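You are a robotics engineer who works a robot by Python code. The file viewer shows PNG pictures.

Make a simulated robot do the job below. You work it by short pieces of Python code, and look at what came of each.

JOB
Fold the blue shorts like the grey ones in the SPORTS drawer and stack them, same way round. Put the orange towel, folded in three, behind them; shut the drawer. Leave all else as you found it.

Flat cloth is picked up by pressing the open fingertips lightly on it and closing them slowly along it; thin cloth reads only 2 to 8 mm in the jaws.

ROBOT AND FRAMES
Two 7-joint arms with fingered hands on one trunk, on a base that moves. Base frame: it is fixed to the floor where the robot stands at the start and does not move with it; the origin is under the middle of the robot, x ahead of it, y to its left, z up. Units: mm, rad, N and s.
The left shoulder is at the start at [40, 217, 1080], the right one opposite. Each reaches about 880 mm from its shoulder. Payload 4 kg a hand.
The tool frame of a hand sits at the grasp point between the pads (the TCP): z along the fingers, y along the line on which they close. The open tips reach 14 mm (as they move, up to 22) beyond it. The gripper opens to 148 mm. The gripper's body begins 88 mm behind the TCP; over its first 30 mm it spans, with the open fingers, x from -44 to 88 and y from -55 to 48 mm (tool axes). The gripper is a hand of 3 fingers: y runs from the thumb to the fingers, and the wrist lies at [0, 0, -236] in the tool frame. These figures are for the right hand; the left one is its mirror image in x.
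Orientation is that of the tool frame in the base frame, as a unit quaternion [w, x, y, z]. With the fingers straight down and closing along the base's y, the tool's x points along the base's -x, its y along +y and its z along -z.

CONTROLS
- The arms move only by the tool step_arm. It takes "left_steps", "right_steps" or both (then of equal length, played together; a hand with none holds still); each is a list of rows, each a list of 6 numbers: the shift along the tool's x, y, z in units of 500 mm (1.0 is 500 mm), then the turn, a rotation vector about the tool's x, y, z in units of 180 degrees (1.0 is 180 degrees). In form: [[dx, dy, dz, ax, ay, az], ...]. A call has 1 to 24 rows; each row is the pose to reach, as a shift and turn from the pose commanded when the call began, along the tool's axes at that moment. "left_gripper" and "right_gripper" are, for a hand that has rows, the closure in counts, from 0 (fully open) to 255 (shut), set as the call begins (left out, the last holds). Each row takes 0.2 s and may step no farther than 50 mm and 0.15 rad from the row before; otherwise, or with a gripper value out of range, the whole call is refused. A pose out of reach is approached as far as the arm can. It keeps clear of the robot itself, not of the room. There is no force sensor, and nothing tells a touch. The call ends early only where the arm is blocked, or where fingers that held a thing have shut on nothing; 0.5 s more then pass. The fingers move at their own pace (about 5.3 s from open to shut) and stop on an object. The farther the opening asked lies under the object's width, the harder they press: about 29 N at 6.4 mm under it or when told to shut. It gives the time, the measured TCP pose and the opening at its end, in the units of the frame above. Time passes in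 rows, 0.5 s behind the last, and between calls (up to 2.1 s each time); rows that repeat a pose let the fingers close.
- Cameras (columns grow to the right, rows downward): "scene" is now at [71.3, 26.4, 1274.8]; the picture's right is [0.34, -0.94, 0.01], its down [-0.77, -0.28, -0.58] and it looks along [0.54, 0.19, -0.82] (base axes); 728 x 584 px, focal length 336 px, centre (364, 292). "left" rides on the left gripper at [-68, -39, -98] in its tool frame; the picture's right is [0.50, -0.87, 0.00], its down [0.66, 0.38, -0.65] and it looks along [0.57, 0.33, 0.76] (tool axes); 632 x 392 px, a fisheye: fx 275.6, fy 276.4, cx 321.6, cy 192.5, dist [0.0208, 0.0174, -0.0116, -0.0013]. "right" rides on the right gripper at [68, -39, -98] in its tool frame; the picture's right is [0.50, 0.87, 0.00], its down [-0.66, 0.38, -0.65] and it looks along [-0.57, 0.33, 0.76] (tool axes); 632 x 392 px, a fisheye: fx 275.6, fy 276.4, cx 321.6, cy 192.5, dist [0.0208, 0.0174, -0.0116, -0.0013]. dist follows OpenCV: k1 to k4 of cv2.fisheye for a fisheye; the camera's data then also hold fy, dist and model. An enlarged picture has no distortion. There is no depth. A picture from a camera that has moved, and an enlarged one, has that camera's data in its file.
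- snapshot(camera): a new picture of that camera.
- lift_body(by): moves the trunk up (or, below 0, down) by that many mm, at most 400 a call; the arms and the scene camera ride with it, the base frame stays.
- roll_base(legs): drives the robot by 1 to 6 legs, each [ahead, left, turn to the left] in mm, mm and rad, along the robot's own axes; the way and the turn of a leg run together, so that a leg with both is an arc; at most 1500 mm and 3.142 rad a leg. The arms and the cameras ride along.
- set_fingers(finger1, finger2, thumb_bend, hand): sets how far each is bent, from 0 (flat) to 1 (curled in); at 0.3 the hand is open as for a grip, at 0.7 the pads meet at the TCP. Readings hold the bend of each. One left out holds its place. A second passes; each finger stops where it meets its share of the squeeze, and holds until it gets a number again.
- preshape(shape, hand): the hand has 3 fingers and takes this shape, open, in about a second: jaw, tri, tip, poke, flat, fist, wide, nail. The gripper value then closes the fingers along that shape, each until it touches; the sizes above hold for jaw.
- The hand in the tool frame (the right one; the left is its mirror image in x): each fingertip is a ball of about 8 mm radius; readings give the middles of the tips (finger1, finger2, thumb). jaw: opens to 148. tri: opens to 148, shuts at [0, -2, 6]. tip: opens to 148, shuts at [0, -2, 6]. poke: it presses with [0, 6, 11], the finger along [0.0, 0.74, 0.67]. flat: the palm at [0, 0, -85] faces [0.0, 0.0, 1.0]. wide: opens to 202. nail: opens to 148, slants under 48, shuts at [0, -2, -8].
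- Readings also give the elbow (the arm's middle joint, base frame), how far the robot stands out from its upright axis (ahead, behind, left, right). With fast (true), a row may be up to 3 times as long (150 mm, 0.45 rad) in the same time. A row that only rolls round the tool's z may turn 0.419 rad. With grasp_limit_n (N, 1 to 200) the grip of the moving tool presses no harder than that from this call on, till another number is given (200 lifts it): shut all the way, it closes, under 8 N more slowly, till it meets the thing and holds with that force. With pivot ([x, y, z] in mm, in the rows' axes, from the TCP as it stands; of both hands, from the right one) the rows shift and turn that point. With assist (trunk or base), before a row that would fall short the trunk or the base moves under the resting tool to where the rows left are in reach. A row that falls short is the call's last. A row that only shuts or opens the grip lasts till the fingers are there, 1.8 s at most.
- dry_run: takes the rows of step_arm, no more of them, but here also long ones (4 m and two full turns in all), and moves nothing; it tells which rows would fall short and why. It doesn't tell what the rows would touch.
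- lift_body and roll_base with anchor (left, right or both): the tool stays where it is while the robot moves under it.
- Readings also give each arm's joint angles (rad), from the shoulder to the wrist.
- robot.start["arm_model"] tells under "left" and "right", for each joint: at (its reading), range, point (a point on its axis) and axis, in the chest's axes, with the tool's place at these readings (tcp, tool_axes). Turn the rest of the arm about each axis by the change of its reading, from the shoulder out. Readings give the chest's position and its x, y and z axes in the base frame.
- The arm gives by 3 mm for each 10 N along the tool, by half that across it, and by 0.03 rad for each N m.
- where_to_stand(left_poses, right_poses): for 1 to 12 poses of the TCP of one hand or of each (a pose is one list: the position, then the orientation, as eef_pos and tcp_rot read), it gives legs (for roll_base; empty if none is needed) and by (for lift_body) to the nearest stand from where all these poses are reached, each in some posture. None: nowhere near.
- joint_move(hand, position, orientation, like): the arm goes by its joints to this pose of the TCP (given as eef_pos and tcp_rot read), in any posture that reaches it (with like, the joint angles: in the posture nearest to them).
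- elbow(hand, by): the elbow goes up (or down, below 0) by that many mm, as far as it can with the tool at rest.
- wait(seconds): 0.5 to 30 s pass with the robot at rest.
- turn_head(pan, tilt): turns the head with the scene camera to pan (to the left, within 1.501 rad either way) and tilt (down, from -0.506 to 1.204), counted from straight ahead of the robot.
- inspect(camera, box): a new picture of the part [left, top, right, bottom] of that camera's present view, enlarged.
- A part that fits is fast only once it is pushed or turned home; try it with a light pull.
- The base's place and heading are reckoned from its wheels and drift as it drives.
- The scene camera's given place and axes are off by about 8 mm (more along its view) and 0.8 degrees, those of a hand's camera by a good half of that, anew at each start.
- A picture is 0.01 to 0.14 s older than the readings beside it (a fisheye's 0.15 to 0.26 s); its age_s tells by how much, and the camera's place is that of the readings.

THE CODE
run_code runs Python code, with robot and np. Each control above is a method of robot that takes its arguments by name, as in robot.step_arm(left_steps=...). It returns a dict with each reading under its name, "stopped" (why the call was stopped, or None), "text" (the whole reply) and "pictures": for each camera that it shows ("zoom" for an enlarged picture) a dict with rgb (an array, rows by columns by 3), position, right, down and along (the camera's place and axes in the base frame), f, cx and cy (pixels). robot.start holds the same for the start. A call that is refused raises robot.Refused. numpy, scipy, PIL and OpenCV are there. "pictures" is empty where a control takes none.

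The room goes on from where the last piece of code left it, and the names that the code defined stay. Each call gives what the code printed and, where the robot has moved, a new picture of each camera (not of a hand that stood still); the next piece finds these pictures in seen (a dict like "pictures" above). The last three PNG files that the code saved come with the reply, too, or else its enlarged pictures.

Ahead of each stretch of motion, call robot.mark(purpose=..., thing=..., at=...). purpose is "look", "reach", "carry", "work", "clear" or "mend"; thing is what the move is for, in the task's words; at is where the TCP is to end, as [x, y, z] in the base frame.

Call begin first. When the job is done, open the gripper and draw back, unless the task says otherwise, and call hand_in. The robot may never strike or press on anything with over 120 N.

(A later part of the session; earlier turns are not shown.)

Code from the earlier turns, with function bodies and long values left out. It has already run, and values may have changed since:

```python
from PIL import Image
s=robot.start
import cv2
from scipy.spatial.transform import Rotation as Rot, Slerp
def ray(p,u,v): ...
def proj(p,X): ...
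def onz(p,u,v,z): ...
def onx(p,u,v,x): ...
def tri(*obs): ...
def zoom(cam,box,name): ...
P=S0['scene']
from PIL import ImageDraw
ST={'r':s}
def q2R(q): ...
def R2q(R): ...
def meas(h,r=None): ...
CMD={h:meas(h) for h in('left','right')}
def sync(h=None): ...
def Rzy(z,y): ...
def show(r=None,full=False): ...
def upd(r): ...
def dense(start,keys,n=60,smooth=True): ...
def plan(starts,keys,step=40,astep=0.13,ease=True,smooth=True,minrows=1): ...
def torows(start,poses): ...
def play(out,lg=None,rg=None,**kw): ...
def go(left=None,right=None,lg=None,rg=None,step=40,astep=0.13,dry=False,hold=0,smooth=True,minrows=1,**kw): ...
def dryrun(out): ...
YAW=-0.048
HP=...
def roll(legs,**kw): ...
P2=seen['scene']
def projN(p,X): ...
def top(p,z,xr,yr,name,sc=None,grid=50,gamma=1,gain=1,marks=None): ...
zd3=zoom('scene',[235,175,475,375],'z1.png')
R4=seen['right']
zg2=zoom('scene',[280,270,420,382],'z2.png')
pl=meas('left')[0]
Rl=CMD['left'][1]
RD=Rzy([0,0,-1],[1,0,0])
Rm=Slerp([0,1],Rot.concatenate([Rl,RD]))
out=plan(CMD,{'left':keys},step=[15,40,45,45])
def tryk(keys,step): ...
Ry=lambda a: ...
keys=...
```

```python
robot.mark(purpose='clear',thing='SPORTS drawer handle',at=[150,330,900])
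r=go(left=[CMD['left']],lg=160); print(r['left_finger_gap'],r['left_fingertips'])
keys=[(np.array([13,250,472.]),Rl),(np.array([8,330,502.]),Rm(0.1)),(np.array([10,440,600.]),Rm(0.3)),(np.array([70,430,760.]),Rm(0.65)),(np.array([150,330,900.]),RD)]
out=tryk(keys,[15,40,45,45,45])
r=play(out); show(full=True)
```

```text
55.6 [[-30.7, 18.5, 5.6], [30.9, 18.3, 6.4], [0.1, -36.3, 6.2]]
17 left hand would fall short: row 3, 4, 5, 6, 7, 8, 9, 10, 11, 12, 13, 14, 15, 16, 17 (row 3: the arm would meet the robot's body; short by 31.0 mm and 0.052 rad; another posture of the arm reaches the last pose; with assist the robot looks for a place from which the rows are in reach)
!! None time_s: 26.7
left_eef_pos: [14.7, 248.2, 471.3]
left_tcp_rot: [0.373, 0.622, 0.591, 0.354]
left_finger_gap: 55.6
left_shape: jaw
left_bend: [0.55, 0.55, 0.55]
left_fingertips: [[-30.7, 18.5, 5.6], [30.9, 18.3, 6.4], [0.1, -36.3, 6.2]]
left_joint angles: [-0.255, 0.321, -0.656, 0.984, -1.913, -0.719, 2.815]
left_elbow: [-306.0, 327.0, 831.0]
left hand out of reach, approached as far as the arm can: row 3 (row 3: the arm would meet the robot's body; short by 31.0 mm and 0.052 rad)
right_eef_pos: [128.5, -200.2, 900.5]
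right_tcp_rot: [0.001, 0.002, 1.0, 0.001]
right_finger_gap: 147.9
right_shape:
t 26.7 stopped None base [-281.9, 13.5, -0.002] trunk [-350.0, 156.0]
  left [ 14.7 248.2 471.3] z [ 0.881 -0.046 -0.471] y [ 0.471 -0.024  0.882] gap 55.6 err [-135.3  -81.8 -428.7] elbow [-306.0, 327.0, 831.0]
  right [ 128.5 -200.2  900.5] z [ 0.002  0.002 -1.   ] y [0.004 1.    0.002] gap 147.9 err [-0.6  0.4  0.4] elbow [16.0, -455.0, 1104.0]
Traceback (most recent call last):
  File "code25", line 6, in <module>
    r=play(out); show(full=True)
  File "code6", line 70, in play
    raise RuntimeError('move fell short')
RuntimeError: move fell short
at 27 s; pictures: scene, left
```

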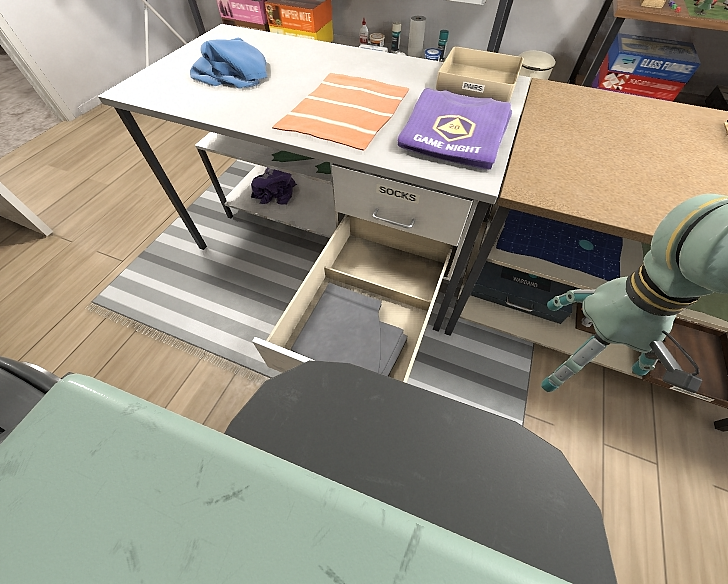

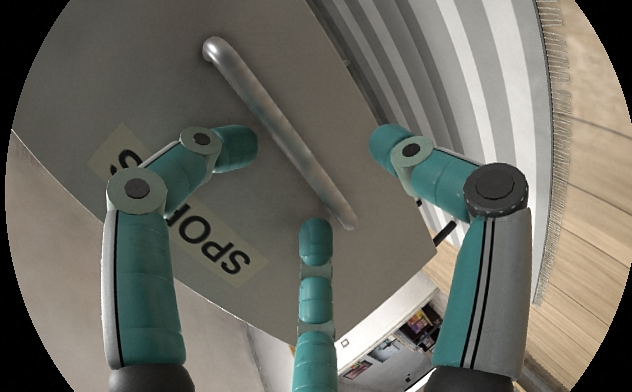

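```python
def chk(out,verbose=True):
    n=len(next(iter(out.values()))); idx=np.unique(np.linspace(0,n-1,min(n,24)).round().astype(int))
    r=robot.dry_run(**{h+'_steps':torows(CMD[h],[out[h][i] for i in idx]) for h in out})
    ok='every row is in reach' in r['text'] and 'fall short' not in r['text']
    if verbose or not ok: print(n,'rows:',[l[:330] for l in r['text'].split('\n') if 'fingertips at' not in l])
    return ok
def mv(left=None,right=None,lg=None,rg=None,step=40,astep=0.13,hold=0,smooth=True,minrows=1,ease=True,dry=False,**kw):
    keys={h:k for h,k in(('left',left),('right',right)) if k is not None}
    out=plan(CMD,keys,step,astep,smooth=smooth,minrows=minrows,ease=ease)
    for h in out: out[h]+= [out[h][-1]]*hold
    ok=chk(out,dry)
    if dry: return ok
    if not ok: raise RuntimeError('dry run failed')
    return play(out,lg,rg,**kw)
keys=[(np.array([15,275,484.]),Ry(-0.08)*Rl),(np.array([12,340,510.]),Ry(-0.2)*Rm(0.08)),(np.array([10,440,600.]),Ry(-0.1)*Rm(0.3)),(np.array([70,430,760.]),Rm(0.65)),(np.array([150,330,900.]),RD)]
robot.mark(purpose='clear',thing='SPORTS drawer handle',at=[150,330,900])
r=mv(left=keys,step=[25,40,45,45,45]); show(full=True)
```

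```text
t 31.0 stopped None base [-281.9, 13.5, -0.002] trunk [-350.0, 156.0]
  left [149.  330.3 900.4] z [ 0.     0.003 -1.   ] y [1. 0. 0.] gap 55.6 err [-1.   0.3  0.4] elbow [-47.0, 510.0, 1046.0]
    tips [[-30.7, 18.5, 5.6], [30.9, 18.3, 6.4], [0.1, -36.3, 6.2]] bend [0.55, 0.55, 0.55] q [0.869, 0.934, -0.74, 2.019, -2.85, 2.52, 3.005]
  right [ 128.3 -199.5  900.7] z [ 0.002 -0.    -1.   ] y [0.002 1.    0.   ] gap 147.9 err [-0.8  1.1  0.6] elbow [15.0, -455.0, 1105.0]
    tips [[71.6, 40.7, 6.4], [-71.0, 40.5, 6.4], [-0.1, -81.9, 5.8]] bend [0.3, 0.3, 0.3] q [1.258, 0.833, -1.307, 2.149, 2.128, -2.11, 0.429]
at 31 s; pictures: scene, left
```

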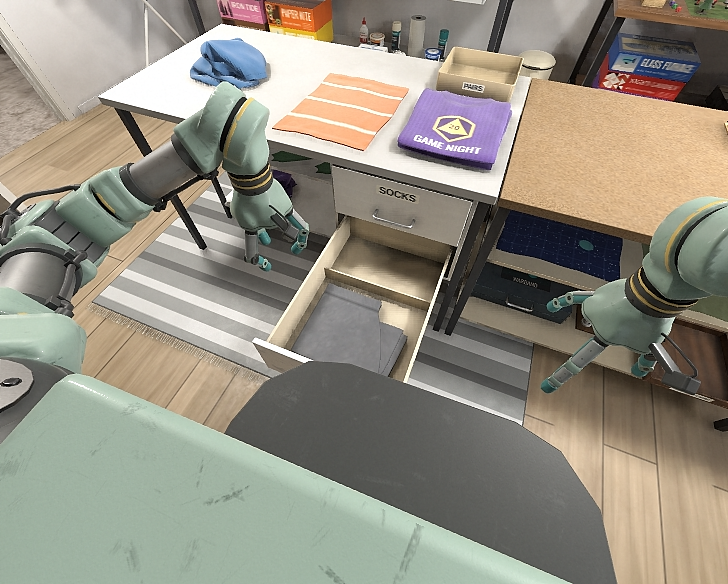

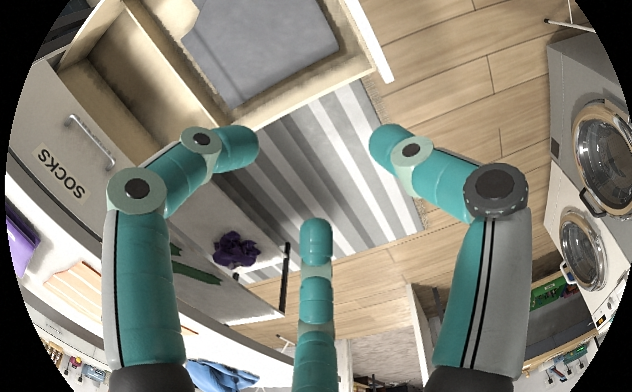

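```python
L5=seen['left']; P5=seen['scene']
zl5=zoom('left',[170,0,400,130],'z1.png')
top(L5,445,(30,680),(0,450),'z2.png',gamma=0.9)
print('heap',[onz(P5,*q,805).round(0) for q in [(190,78),(215,87),(250,87),(268,74)]], 'floor thing',onz(P5,50,235,0))
print('table',[onz(P5,*q,803).round(0) for q in [(98,96),(221,23),(497,198),(531,76)]])
print(tri((P5,98,96),(P2,77,64)),tri((P5,221,23),(P,176,26)),tri((P5,497,198),(P,487,247)))
AM=s['arm_model']
def chest(r=None):
    r=r or ST['r']; return np.array(r['chest position'],float),np.array(r['chest axes'],float).T
def fk(h,q,ch=None):
    m=AM[h]; R=np.eye(3);t=np.zeros(3);pts=[];axs=[]
    for i in range(7):
        a=np.array(m['axis'][i]);a=a/np.linalg.norm(a);p=np.array(m['point'][i])
        pts.append(R@p+t);axs.append(R@a)
        Ri=Rot.from_rotvec(a*(q[i]-m['at'][i])).as_matrix()
        t=t+R@(p-Ri@p);R=R@Ri
    c,C=ch or chest()
    return C@(R@np.array(m['tcp'])+t)+c,C@R@np.array(m['tool_axes']).T,np.array(pts)@C.T+c,np.array(axs)@C.T
for h in('left','right'):
    p,R,pts,_=fk(h,ST['r'][h+'_joint angles']); print(h,p,meas(h)[0],pts[3],ST['r'][h+'_elbow'])
from scipy.optimize import least_squares
def ik(h,p,R,q0,ch=None,w=0.02):
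    lo,hi=np.array(AM[h]['range']).T; Rm_=R.as_matrix()
    def f(q):
        a,B,_,_=fk(h,q,ch); return np.r_[(a-p)/100,Rot.from_matrix(B@Rm_.T).as_rotvec()*2,w*(q-q0)]
    r=least_squares(f,np.clip(q0,lo+.06,hi-.06),bounds=(lo+.05,hi-.05)); e=f(r.x)
    return r.x,np.linalg.norm(e[:3])*100,np.linalg.norm(e[3:6])/2
```

```text
heap [array([ 837., 1058.,  805.]), array([810., 936., 805.]), array([850., 822., 805.]), array([957., 810., 805.])] floor thing [ 467.605 2123.289    0.   ]
table [array([ 630., 1276.,  803.]), array([1324., 1245.,  803.]), array([557., -53., 803.]), array([1260.,  -87.,  803.])]
(array([ 657.929, 1320.676,  782.717]), [1.0, 1.0]) (array([1347.728, 1264.594,  792.738]), [1.2, 1.2]) (array([589.873, -55.406, 777.509]), [1.6, 1.6])
left [162.548 329.934 891.047] [149.  330.3 900.4] [ -26.887  510.276 1038.515] [-47.0, 510.0, 1046.0]
right [ 141.689 -200.163  891.355] [ 128.3 -199.5  900.7] [  35.615 -455.412 1096.074] [15.0, -455.0, 1105.0]
at 31 s; pictures: z1.png, z2.png
```

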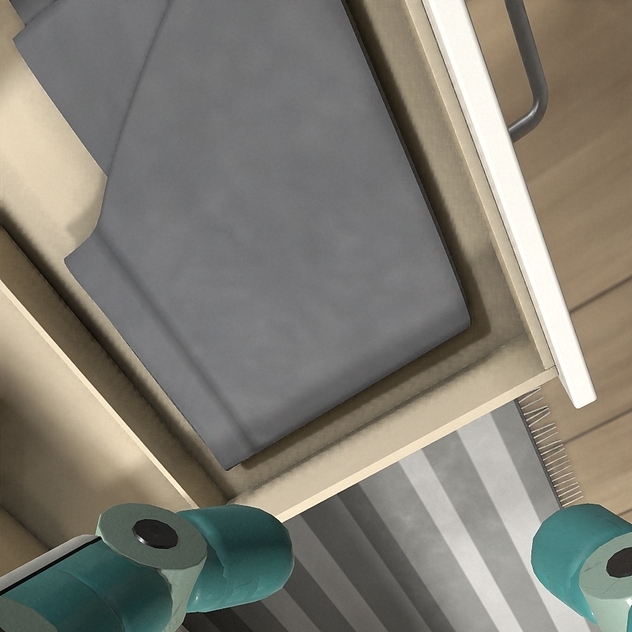

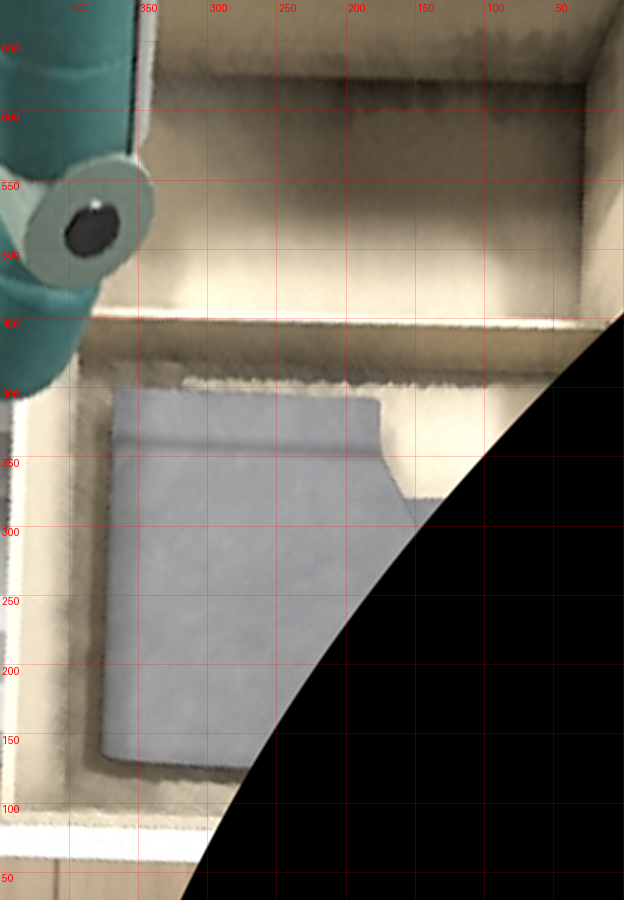

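```python
def toleg(frm,to):
    c,sn=np.cos(frm[2]),np.sin(frm[2]); d=np.array(to[:2])-np.array(frm[:2]); th=to[2]-frm[2]
    v=np.array([c*d[0]+sn*d[1],-sn*d[0]+c*d[1]])
    if abs(th)>1e-4:
        A=np.array([[np.sin(th),-(1-np.cos(th))],[1-np.cos(th),np.sin(th)]])/th; v=np.linalg.solve(A,v)
    return [v[0],v[1],th]
def drive(pts,**kw):
    cur=list(ST['r']['robot x, y, heading']);legs=[]
    for p in pts: legs.append(toleg(cur,p));cur=p
    print(np.array(legs)); return roll(legs,**kw)
robot.mark(purpose='reach',thing='blue shorts',at=[660,1260,900])
r=drive([[-275,690,-0.02],[215,975,YAW]]); print(r['stopped']); sync()
r=upd(robot.turn_head(pan=0.0,tilt=0.80)); show(full=True); print(r['chest position'],r['chest axes'])
```

```text
[[ -0.542 676.544  -0.018]
 [480.044 301.502  -0.028]]
None
t 39.9 stopped None base [213.9, 988.0, -0.035] trunk [-351.0, 155.0]
  left [ 651.2 1291.2  903.5] z [ 0.     0.003 -1.   ] y [ 0.999 -0.037 -0.   ] gap 55.6 err [-0.4  0.  -0.2] elbow [474.0, 1469.0, 1044.0]
    tips [[-30.7, 18.5, 5.6], [30.9, 18.3, 6.4], [0.1, -36.3, 6.2]] bend [0.55, 0.55, 0.55] q [0.89, 0.901, -0.77, 1.934, -2.859, 2.503, 2.971]
  right [611.5 761.6 903. ] z [ 0.004 -0.    -1.   ] y [0.038 0.999 0.   ] gap 147.9 err [-0.4 -0.5 -0.5] elbow [497.0, 517.0, 1098.0]
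    tips [[71.6, 40.7, 6.4], [-71.0, 40.5, 6.4], [-0.1, -81.9, 5.8]] bend [0.3, 0.3, 0.3] q [1.237, 0.808, -1.297, 2.066, 2.119, -2.112, 0.368]
[193.2, 989.7, 1182.2] [[0.9991, -0.0375, 0.0174], [0.0375, 0.9993, -0.0003], [-0.0173, 0.001, 0.9998]]
at 40 s; pictures: scene, right, left
```

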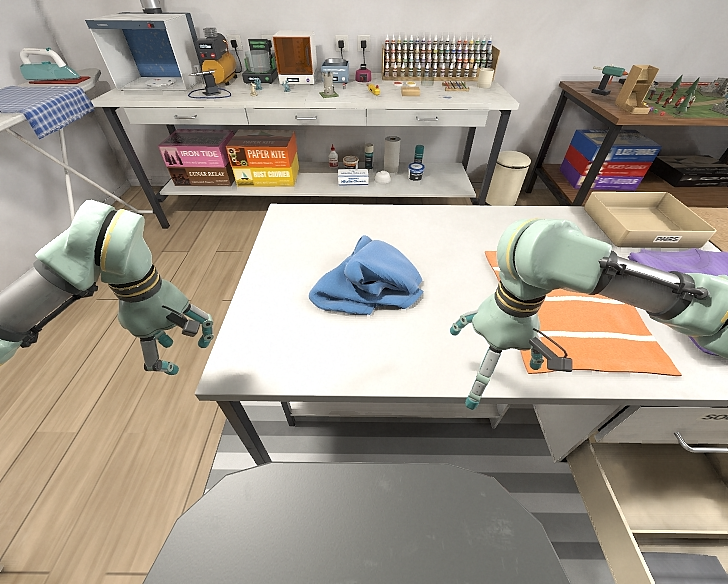

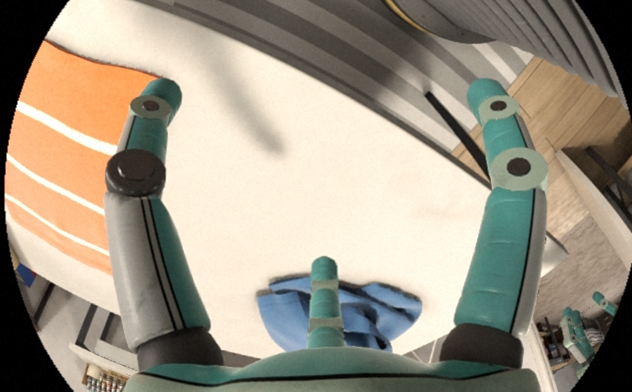

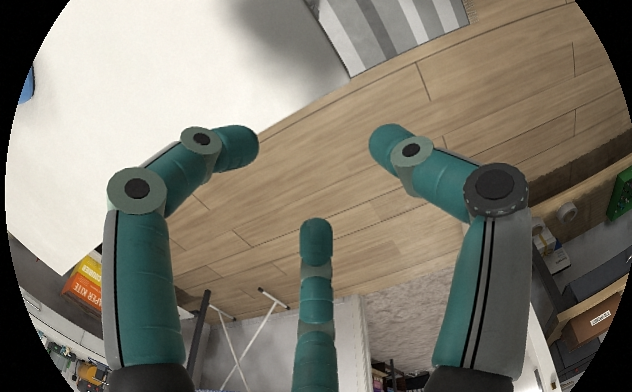

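```python
P6=seen['scene'];L6=seen['left'];R6=seen['right']
zh=zoom('scene',[300,222,432,328],'z1.png')
zhr=zoom('right',[245,230,435,380],'z2.png')
zc=zoom('left',[300,30,400,130],'z3.png')
print('corner NL',tri((P6,195,394),(L6,351,77)))
print('towel NL',tri((P6,528,373),(R6,163,77)))
for z in (795,805): print([onz(P6,*q,z).round(0) for q in [(195,394),(270,203),(528,373),(681,375),(485,251),(560,399)]])
```

```text
corner NL (array([ 622.152, 1288.689,  806.812]), [2.7, 2.7])
towel NL (array([673.216, 615.337, 751.587]), [1.3, 1.3])
[array([ 628., 1298.,  795.]), array([1335., 1267.,  795.]), array([649., 641., 795.]), array([633., 335., 795.]), array([1045.,  611.,  795.]), array([591., 602., 795.])]
[array([ 623., 1292.,  805.]), array([1318., 1262.,  805.]), array([643., 647., 805.]), array([627., 346., 805.]), array([1033.,  617.,  805.]), array([586., 608., 805.])]
at 40 s; pictures: z1.png, z2.png, z3.png
```

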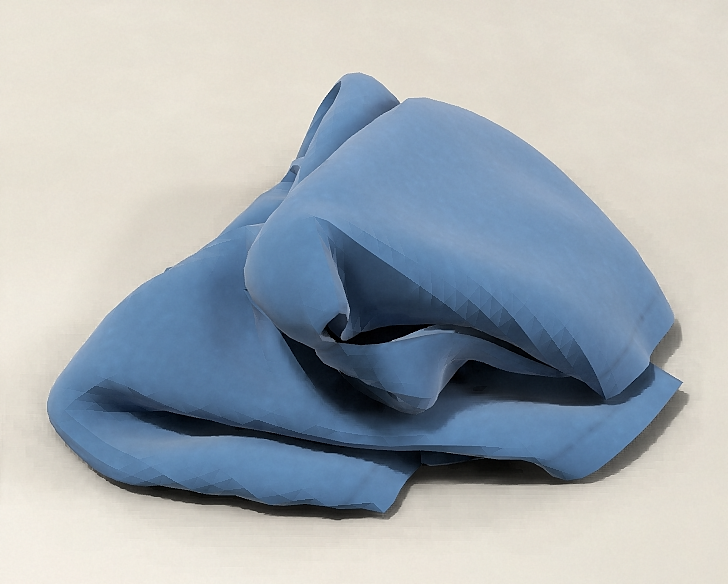

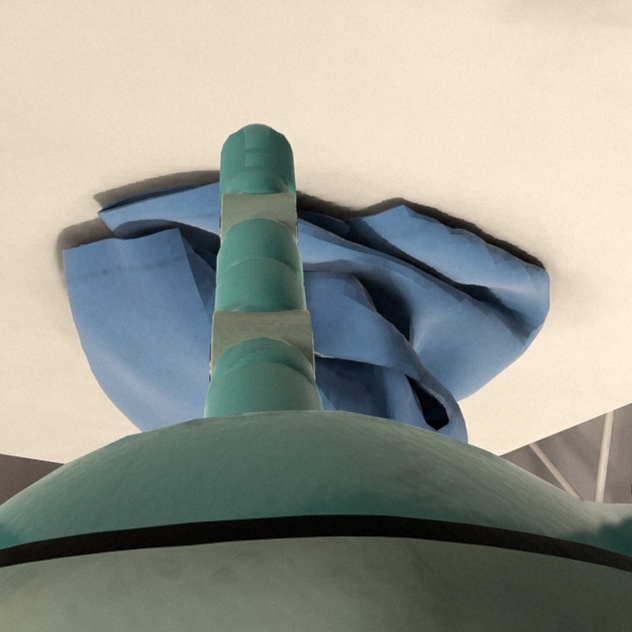

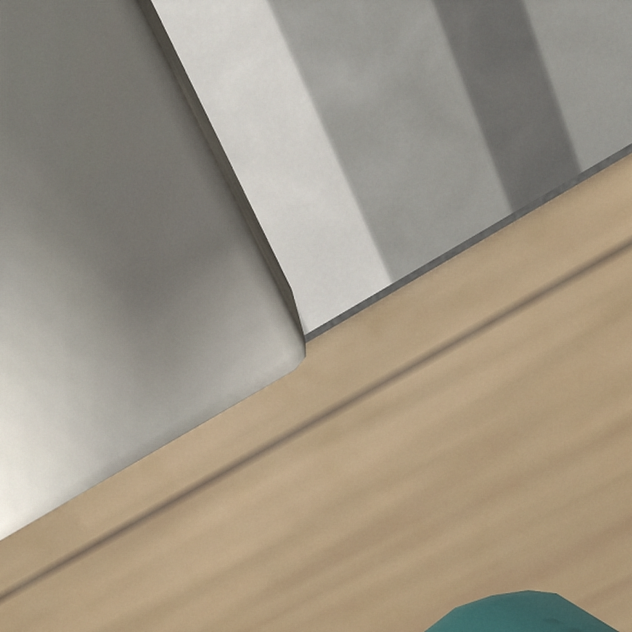

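```python
def enh(p,name,up=1.0,clip=3.0):
    lab=cv2.cvtColor(p['rgb'],cv2.COLOR_RGB2LAB)
    lab[...,0]=cv2.createCLAHE(clipLimit=clip,tileGridSize=(4,4)).apply(lab[...,0])
    im=cv2.cvtColor(lab,cv2.COLOR_LAB2RGB)
    if up!=1: im=cv2.resize(im,None,fx=up,fy=up,interpolation=cv2.INTER_CUBIC)
    Image.fromarray(im).save(name)
enh(zh,'z1.png',1.6)
enh(zhr,'z2.png',1.6)
for n,a,b in [('A',(607,399),(180,228)),('B',(674,318),(63,249)),('C',(684,381),(98,212)),('D',(385,513),(404,204)),('hole',(335,325),(437,415))]:
    print(n,tri((zh,*a),(zhr,*b)))
print('corner',tri((P6,195.5,394),(zc,305,355)))
zq=zoom('scene',[170,370,260,440],'z3.png')
```

```text
A (array([859.687, 853.384, 814.805]), [0.7, 0.7])
B (array([919.174, 813.036, 807.495]), [0.1, 0.1])
C (array([876.411, 816.005, 807.849]), [0.8, 0.8])
D (array([808.698, 952.707, 801.535]), [1.0, 1.0])
hole (array([834.341, 972.606, 886.115]), [1.3, 1.3])
corner (array([ 624.606, 1291.765,  801.712]), [1.4, 1.4])
at 40 s; pictures: z1.png, z2.png, z3.png
```

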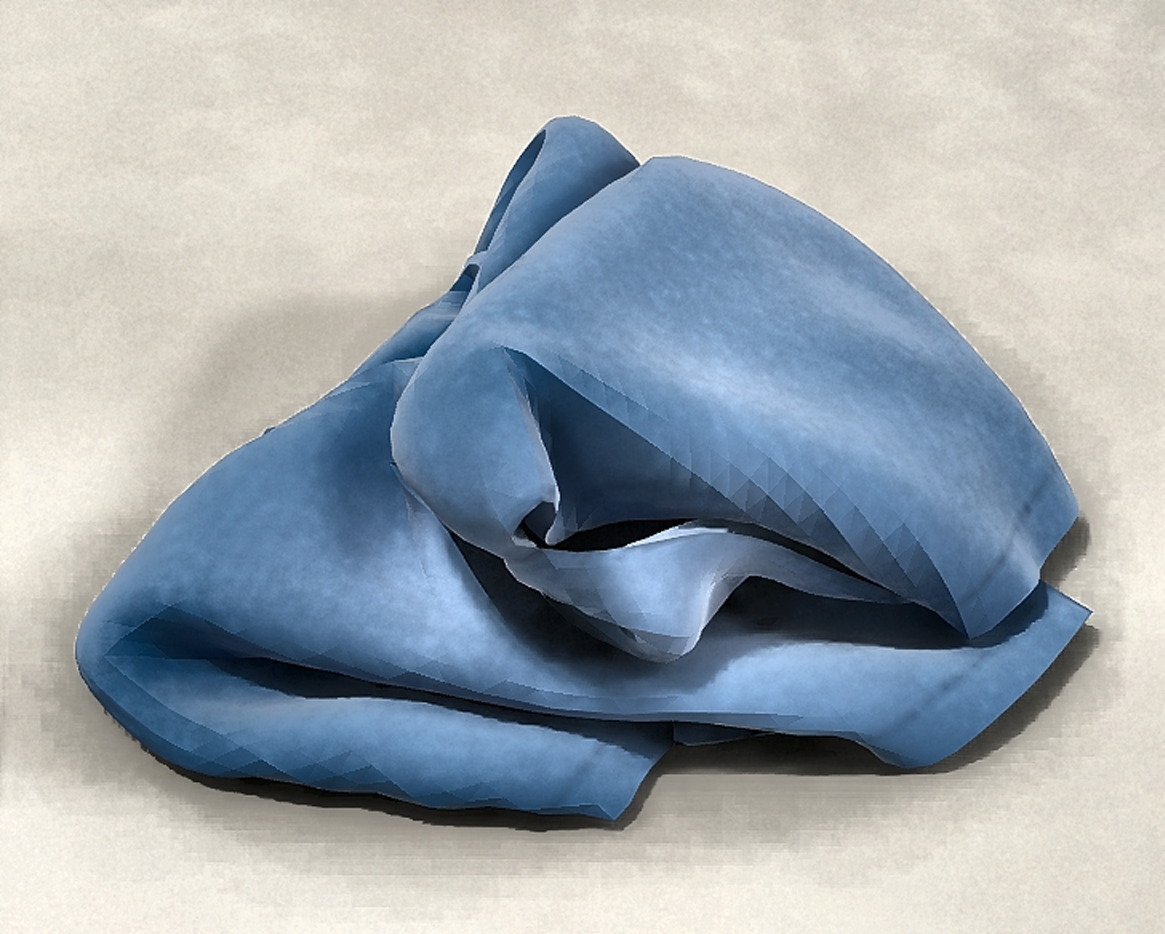

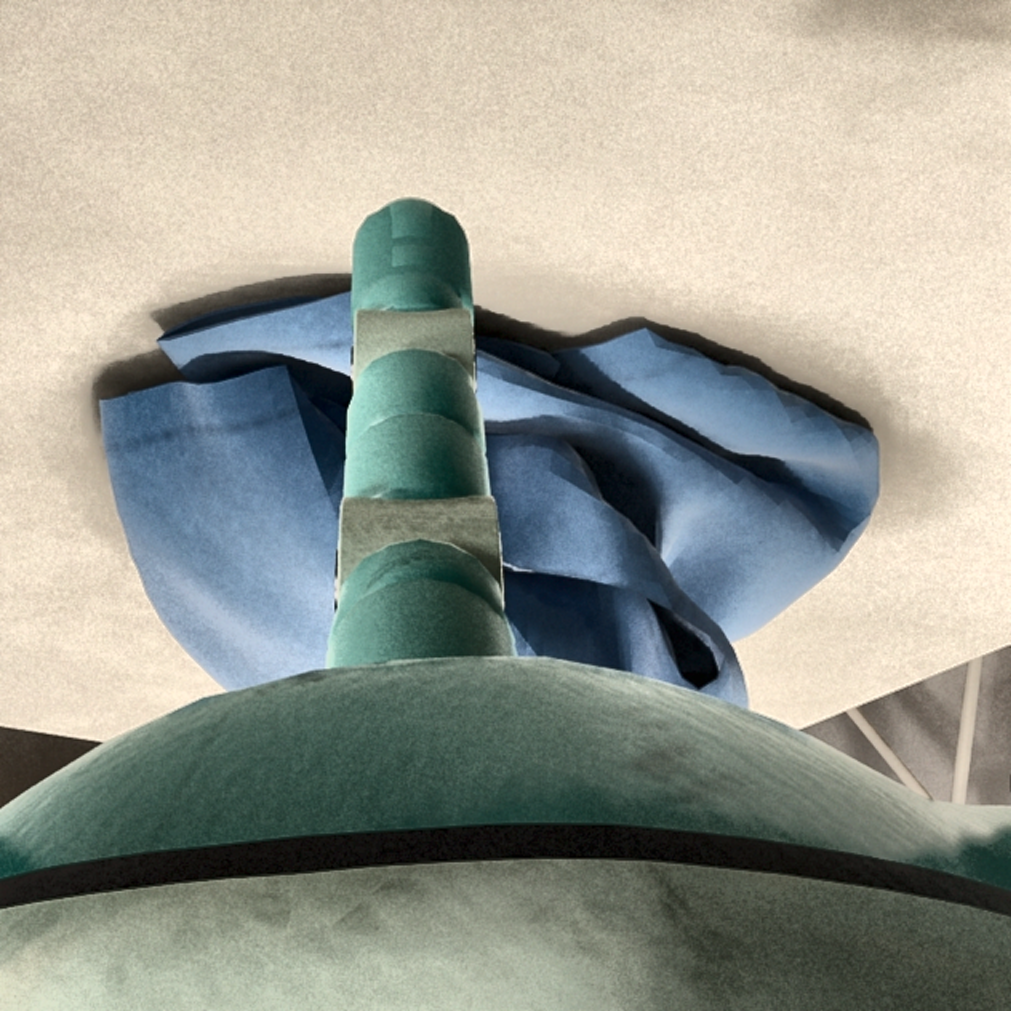

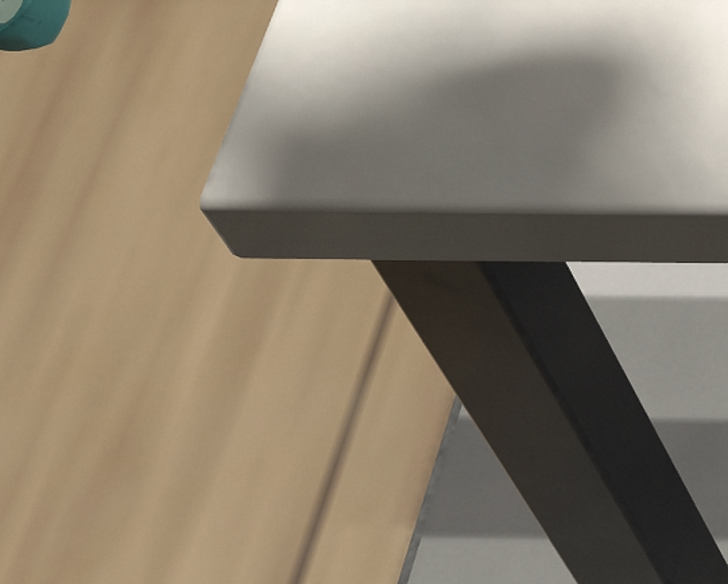

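```python
for h in('left','right'):
    p,R,pts,_=fk(h,ST['r'][h+'_joint angles']); print(h,p,meas(h)[0],pts[3],ST['r'][h+'_elbow'],pts[1])
top(zh,825,(760,1120),(780,1140),'z1.png')
def tool(az,tilt,roll=0):
    """fingers point down, leaning by tilt (deg) toward azimuth az; with roll 0 the tool's y (thumb->fingers) points along az"""
    R=Rot.from_rotvec([0,0,np.radians(az)])*Rot.from_rotvec([0,-np.radians(tilt),0])*RD
    return R*Rot.from_rotvec([0,0,np.radians(roll)])
print(tool(0,30).as_matrix().T)
def sols(h,p,R,dz=0,dx=0,n=14,seed=0):
    c,C=chest(); ch=(c+[dx,0,dz],C); rng=np.random.default_rng(seed); lo,hi=np.array(AM[h]['range']).T; res=[]
    sg=1 if h=='left' else -1
    for i in range(n):
        q0=np.array([0.9,0.6,-0.7,1.5,rng.uniform(-2.5,2.5),rng.choice([-1.7,1.7]),rng.uniform(-2.5,2.5)])
        q,e,ea=ik(h,np.array(p,float),R,q0,ch,w=np.array([.03,.03,.03,.01,.002,.002,.002]))
        if e<2 and ea<0.02 and not any(np.abs(q-x).max()<0.5 for x in res): res.append(q)
    return res
for nm,p,R,dz in [('grip',(900,860,825),tool(-20,20),0),('grip2',(900,860,825),tool(0,20),0),('top',(760,880,1450),tool(20,60),150)]:
    print(nm); [print('  ',q) for q in sols('right',p,R,dz)]
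```

```text
left [ 664.411 1290.309  894.264] [ 651.2 1291.2  903.5] [ 472.142 1469.067 1044.269] [474.0, 1469.0, 1044.0] [ 259.395 1203.467 1180.246]
right [624.907 760.798 893.849] [611.5 761.6 903. ] [ 494.702  516.997 1098.486] [497.0, 517.0, 1098.0] [ 243.153  770.67  1180.174]
[[ 0.     1.     0.   ]
 [ 0.866  0.     0.5  ]
 [ 0.5    0.    -0.866]]
grip
   [ 1.02  -0.015 -0.617  0.894  2.812  1.871 -2.952]
   [ 0.952 -0.302  0.136  0.89   2.136  1.829  2.952]
   [ 1.071  0.041 -0.796  0.889  1.015 -1.824  1.436]
   [ 1.217  0.131 -1.239  0.888 -2.812  1.647 -2.593]
grip2
   [ 0.961 -0.008 -0.454  0.97   2.812  1.858  2.891]
   [ 1.047  0.111 -0.793  0.97   1.1   -1.754  1.057]
   [ 1.168  0.194 -1.141  0.971 -2.774  1.593 -2.952]
top
   [ 1.694  0.527 -0.845  2.001 -2.761  2.075 -2.952]
   [ 1.483  0.269 -0.456  2.001  2.812  2.727  2.618]
   [ 1.543  0.37  -0.584  2.001  1.893 -2.456  1.7  ]
at 40 s; pictures: z1.png
```

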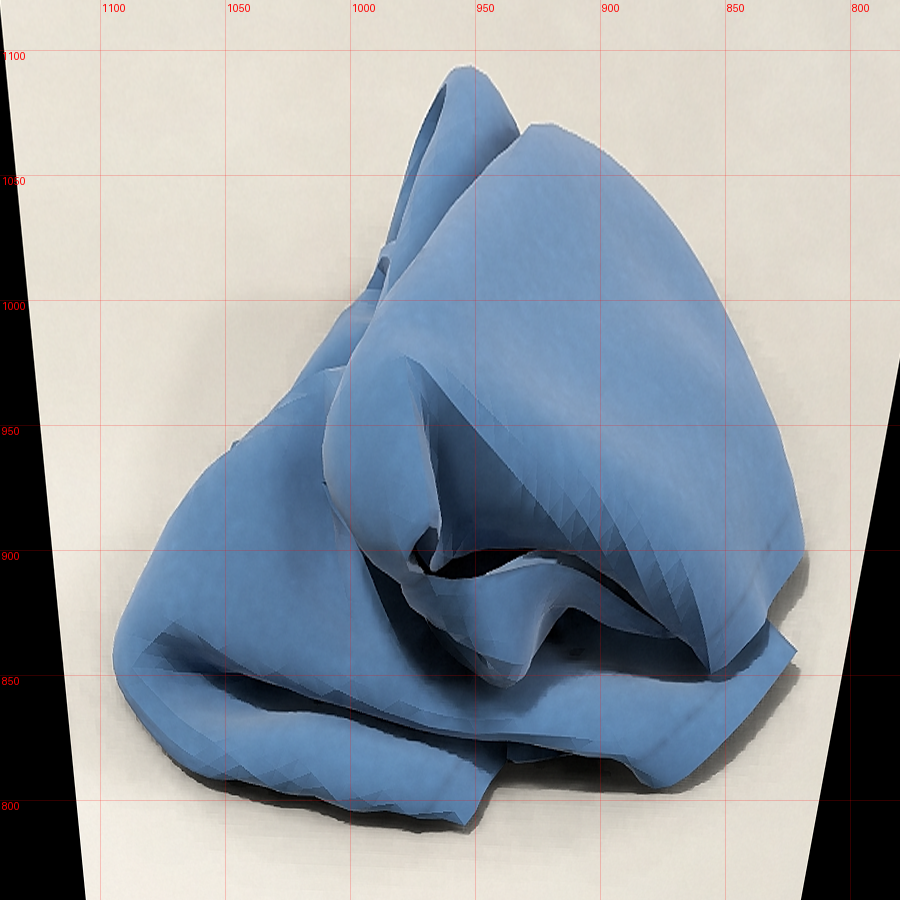

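```python
def relcam(p,b):
    Rz=Rot.from_rotvec([0,0,-b[2]]); q=dict(p); q['position']=Rz.apply(np.array(p['position'])-[b[0],b[1],0])
    for k in('right','down','along'): q[k]=Rz.apply(np.array(p[k],float).copy())
    return q
zp=zoom('scene',[130,430,590,584],'z1.png')
a=relcam(zp,ST['r']['robot x, y, heading']); b=relcam(zg2,[-281.8,13.4,-0.002])
print(a['position'],b['position'])
for z in (850,900,950,1000): print(z,onz(b,152,471,z),onz(b,367,486,z),'|',onz(relcam(P6,ST['r']['robot x, y, heading']),364,463,z))
zb=zoom('right',[380,0,632,200],'z2.png')
im=Image.fromarray(R6['rgb']).resize((1264,784),Image.LANCZOS); d=ImageDraw.Draw(im); bb=ST['r']['robot x, y, heading']; Rz=Rot.from_rotvec([0,0,bb[2]])
for xx,c in [(200,'green'),(240,'blue'),(280,'red')]:
    d.line([tuple(proj(R6,Rz.apply([xx,90,z])+[bb[0],bb[1],0])*2) for z in range(250,1000,30)],fill=c,width=2)
for z in (400,600,700,800,900): d.text(tuple(proj(R6,Rz.apply([280,90,z])+[bb[0],bb[1],0])*2),str(z),fill='red')
im.save('z3.png')
```

```text
[  83.526    0.723 1389.   ] [  99.352   24.299 1367.1  ]
850 [270.894 181.393 850.   ] [288.84 115.95 850.  ] | [259.769  -0.059 850.   ]
900 [254.307 166.203 900.   ] [270.518 107.088 900.   ] | [243.42    0.014 900.   ]
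950 [237.72  151.013 950.   ] [252.196  98.226 950.   ] | [227.071   0.086 950.   ]
1000 [ 221.133  135.823 1000.   ] [ 233.873   89.364 1000.   ] | [ 210.722    0.159 1000.   ]
at 40 s; pictures: z1.png, z2.png, z3.png
```

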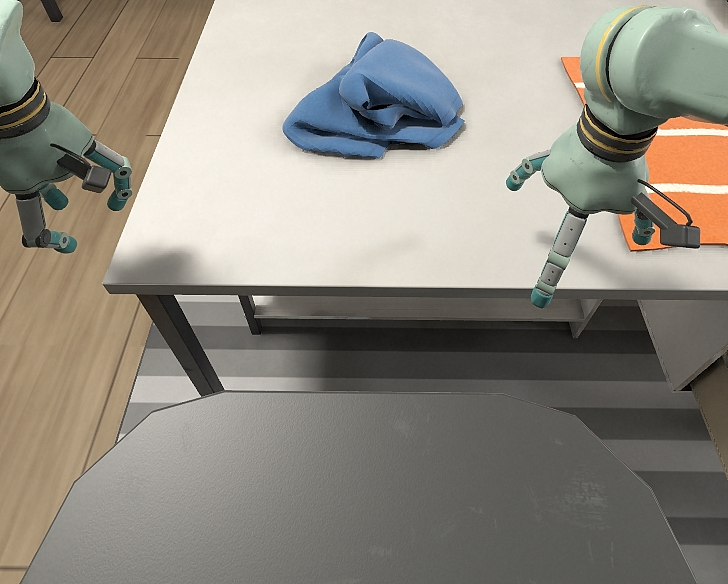

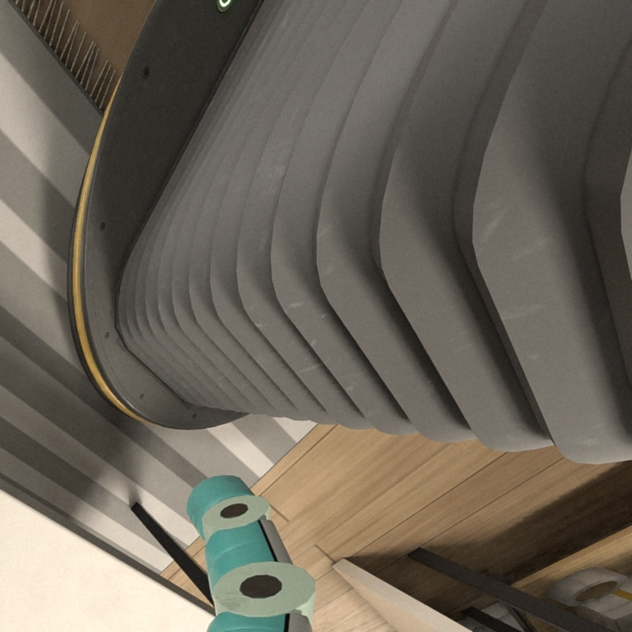

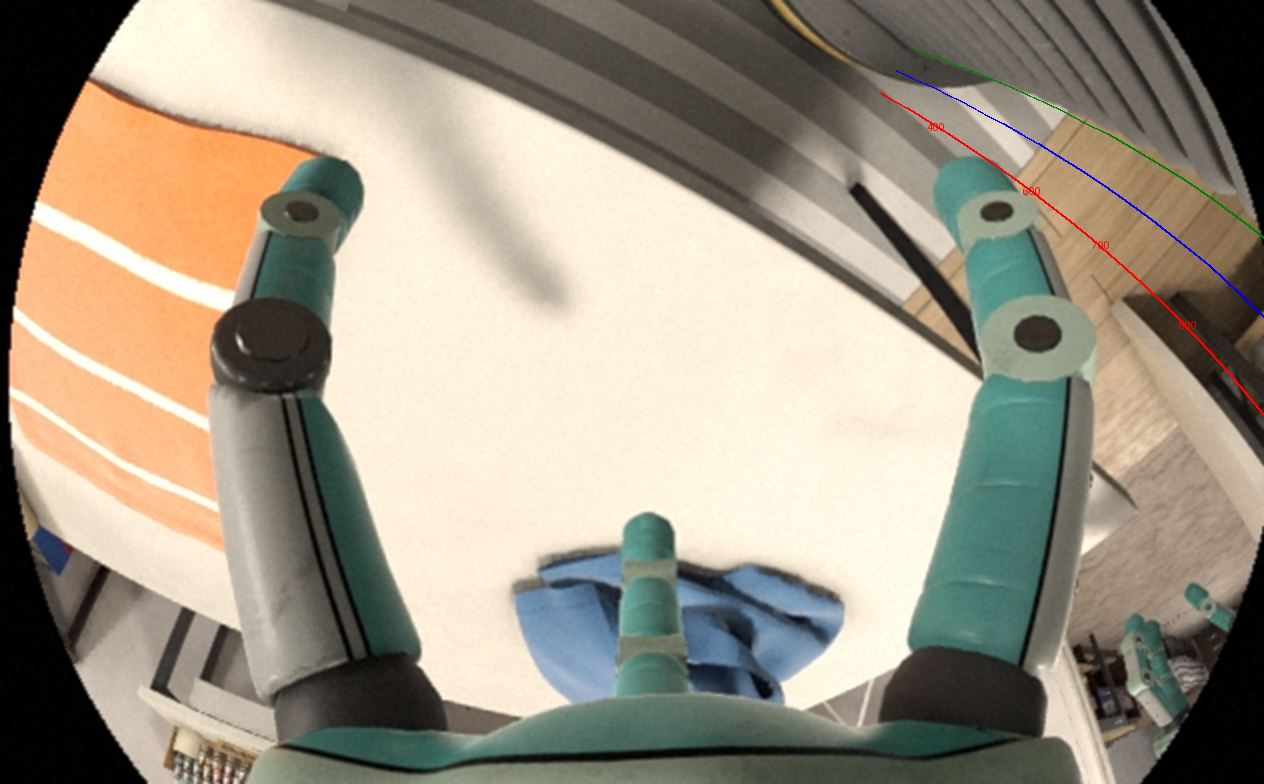

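```python
robot.mark(purpose='reach',thing='blue shorts (leg hem)',at=[915,848,821])
r=drive([[308,984,YAW]]); sync()
Rg=tool(-34,4)
r=mv(right=[(np.array([830,800,950.]),tool(10,4)),(np.array([912,848,915.]),Rg)],rg=140); show(full=True)
```

```text
[[94.186 -0.093 -0.013]]
t 46.8 stopped None base [309.0, 989.1, -0.048] trunk [-351.0, 155.0]
  left [ 752.8 1281.7  903. ] z [-0.001  0.001 -1.   ] y [ 0.999 -0.048 -0.001] gap 55.6 err [ 0.7  0.6 -0.5] elbow [564.0, 1471.0, 1044.0]
    tips [[-30.7, 18.5, 5.6], [30.9, 18.3, 6.4], [0.1, -36.3, 6.2]] bend [0.55, 0.55, 0.55] q [0.857, 0.935, -0.733, 2.023, -2.85, 2.515, 3.007]
  right [913.7 847.  912.8] z [ 0.057 -0.042 -0.998] y [ 0.831 -0.552  0.071] gap 66.0 err [ 1.7 -1.  -2.2] elbow [690.0, 667.0, 1164.0]
    tips [[35.1, 21.6, 6.0], [-36.0, 20.6, 5.2], [-0.6, -42.0, 6.3]] bend [0.52, 0.52, 0.52] q [1.529, 0.305, -1.611, 1.208, 2.044, -1.81, 2.014]
at 47 s; pictures: scene, right, left
```

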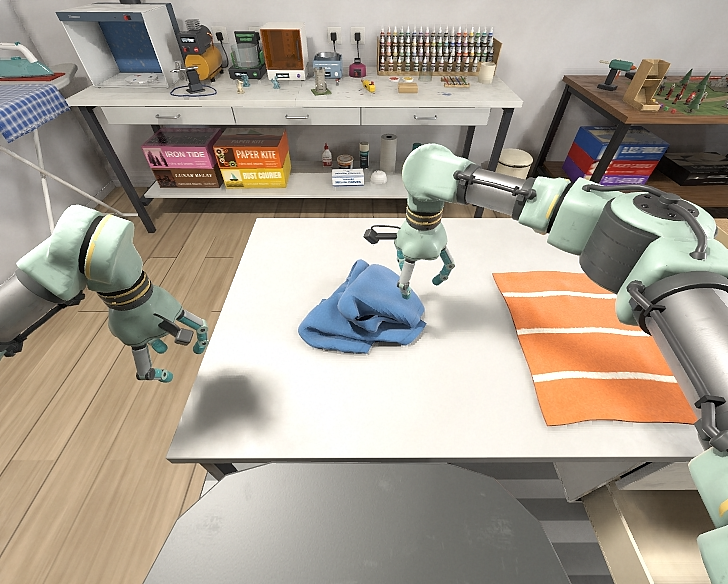

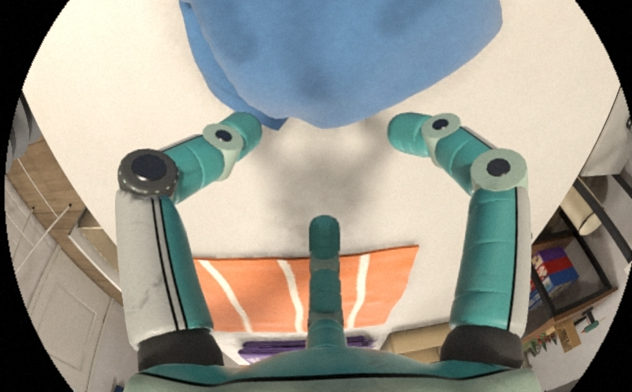

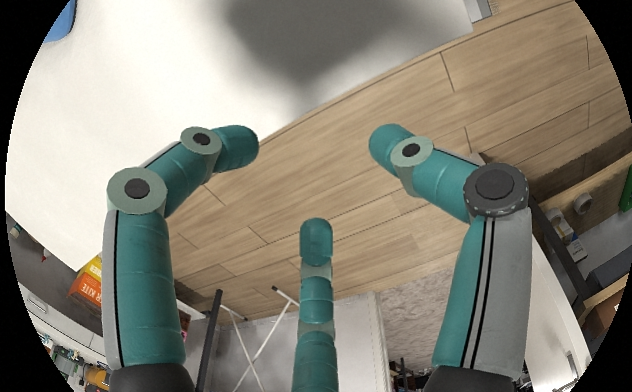

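```python
P7=seen['scene'];R7=seen['right']
z7=zoom('scene',[290,245,440,365],'z1.png')
zr7=zoom('right',[160,0,420,180],'z2.png')
print('towel FL',tri((P7,492,272),(R7,419,244)))
print('C',tri((P7,426,322),(R7,280,130)))
top(R7,812,(780,1050),(740,1010),'z3.png',marks=[(915,848),(859.7,853.4),(919,813),(876,816)])
```

```text
towel FL (array([1044.275,  614.719,  796.062]), [1.8, 1.8])
C (array([882.91 , 816.953, 806.625]), [0.7, 0.7])
at 47 s; pictures: z1.png, z2.png, z3.png
```

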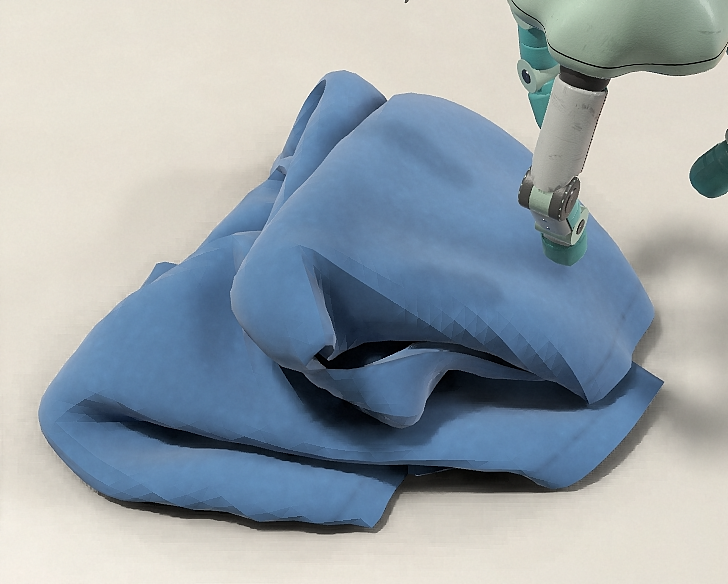

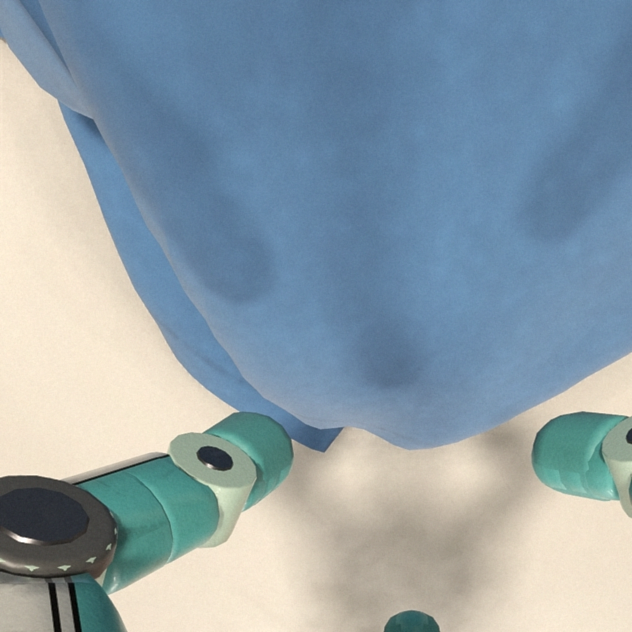

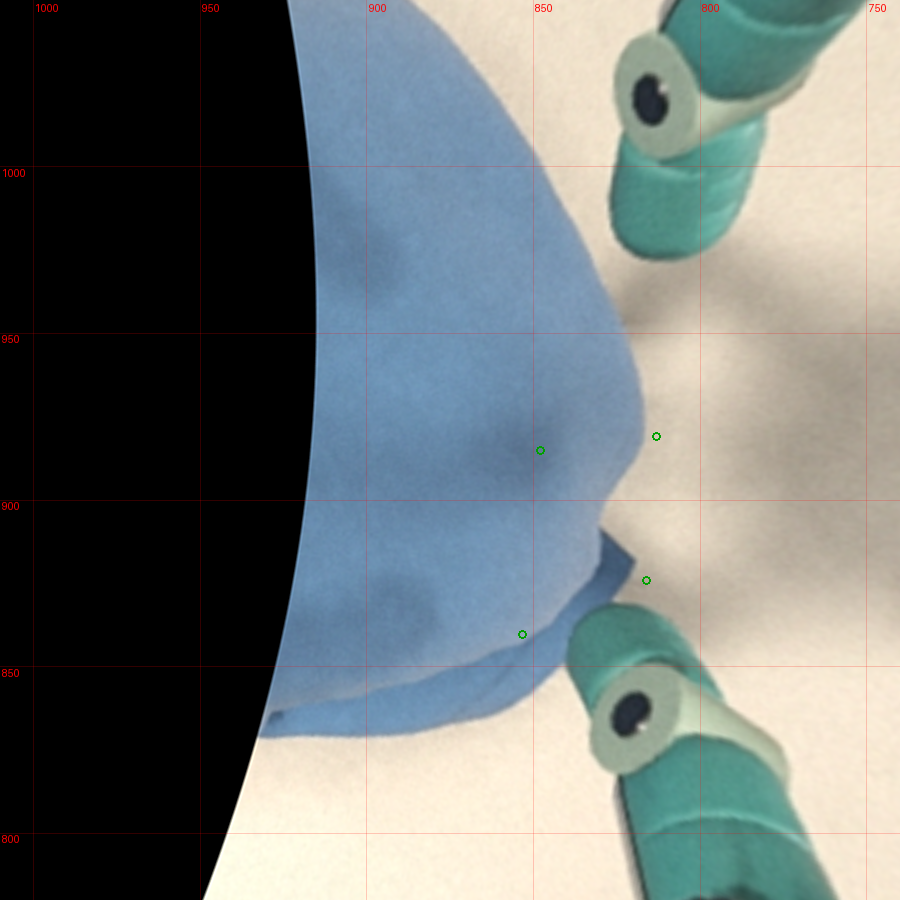

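```python
r=mv(right=[(np.array([916,852,822.]),Rg)],step=25); show()
r=mv(right=[CMD['right']],rg=255,hold=3); show(full=True)
```

```text
t 48.4 stopped None base [309.0, 989.1, -0.048] trunk [-351.0, 155.0]
  left [ 752.1 1281.7  903.2] z [ 0.  0. -1.] y [ 0.999 -0.048  0.   ] gap 55.6 err [ 0.   0.6 -0.3] elbow [565.0, 1470.0, 1044.0]
  right [917.6 851.3 823.9] z [ 0.065 -0.038 -0.997] y [ 0.829 -0.554  0.075] gap 65.8 err [ 1.6 -0.7  1.9] elbow [687.0, 684.0, 1106.0]
t 52.2 stopped None base [309.1, 989.1, -0.048] trunk [-351.0, 155.0]
  left [ 752.6 1281.9  903.1] z [-0.003  0.    -1.   ] y [ 0.999 -0.048 -0.003] gap 55.6 err [ 0.5  0.8 -0.4] elbow [565.0, 1470.0, 1044.0]
    tips [[-30.7, 18.5, 5.6], [30.9, 18.3, 6.4], [0.1, -36.3, 6.2]] bend [0.55, 0.55, 0.55] q [0.859, 0.934, -0.735, 2.021, -2.852, 2.515, 3.007]
  right [918.  851.4 822. ] z [ 0.064 -0.039 -0.997] y [ 0.829 -0.555  0.074] gap 15.6 err [ 2.  -0.6  0. ] elbow [687.0, 685.0, 1105.0]
    tips [[17.3, 12.6, 1.2], [-2.7, 5.5, 6.7], [0.5, -11.0, 4.3]] bend [0.65, 0.71, 0.67] q [1.367, 0.257, -1.609, 1.091, 1.857, -1.653, 1.901]
at 52 s; pictures: scene, right
```

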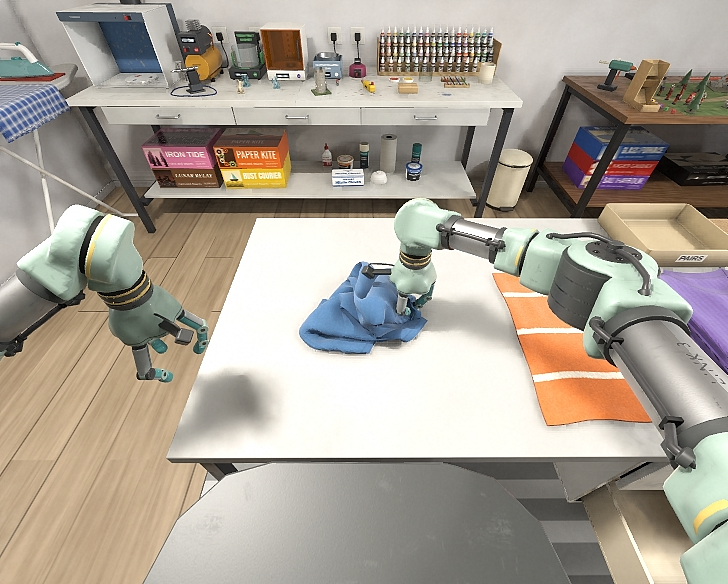

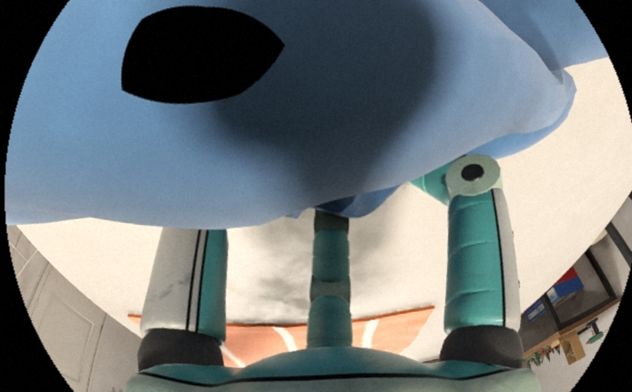

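```python
robot.mark(purpose='work',thing='blue shorts (lift to untangle)',at=[840,900,1450])
keys=[(np.array([910,880,950.]),tool(-25,10)),(np.array([880,910,1130.]),tool(0,35)),(np.array([840,900,1300.]),tool(25,62))]
r=mv(right=keys,step=35); show(full=True)
def lift(by,**kw):
    z0=ST['r']['trunk travel left (down, up)'][0]
    r=upd(robot.lift_body(by=float(by),**kw)); dz=z0-r['trunk travel left (down, up)'][0]
    for h in CMD:
        if kw.get('anchor') in (h,'both'): continue
        sync(h)
    return r
```

```text
t 56.3 stopped None base [309.0, 989.1, -0.048] trunk [-351.0, 155.0]
  left [ 752.9 1281.5  903. ] z [-0.001  0.001 -1.   ] y [ 0.999 -0.048 -0.001] gap 55.6 err [ 0.8  0.4 -0.5] elbow [565.0, 1470.0, 1044.0]
    tips [[-30.7, 18.5, 5.6], [30.9, 18.3, 6.4], [0.1, -36.3, 6.2]] bend [0.55, 0.55, 0.55] q [0.857, 0.934, -0.735, 2.019, -2.852, 2.512, 3.007]
  right [ 841.8  898.3 1298. ] z [ 0.797  0.373 -0.475] y [0.432 0.196 0.88 ] gap 13.3 err [ 1.8 -1.7 -2. ] elbow [621.0, 559.0, 1286.0]
    tips [[14.4, 8.4, 0.1], [-2.7, 6.4, 5.6], [0.5, -11.0, 4.3]] bend [0.68, 0.71, 0.67] q [1.874, 0.628, -1.129, 2.075, 1.688, -1.676, 1.524]
at 56 s; pictures: scene, right
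```

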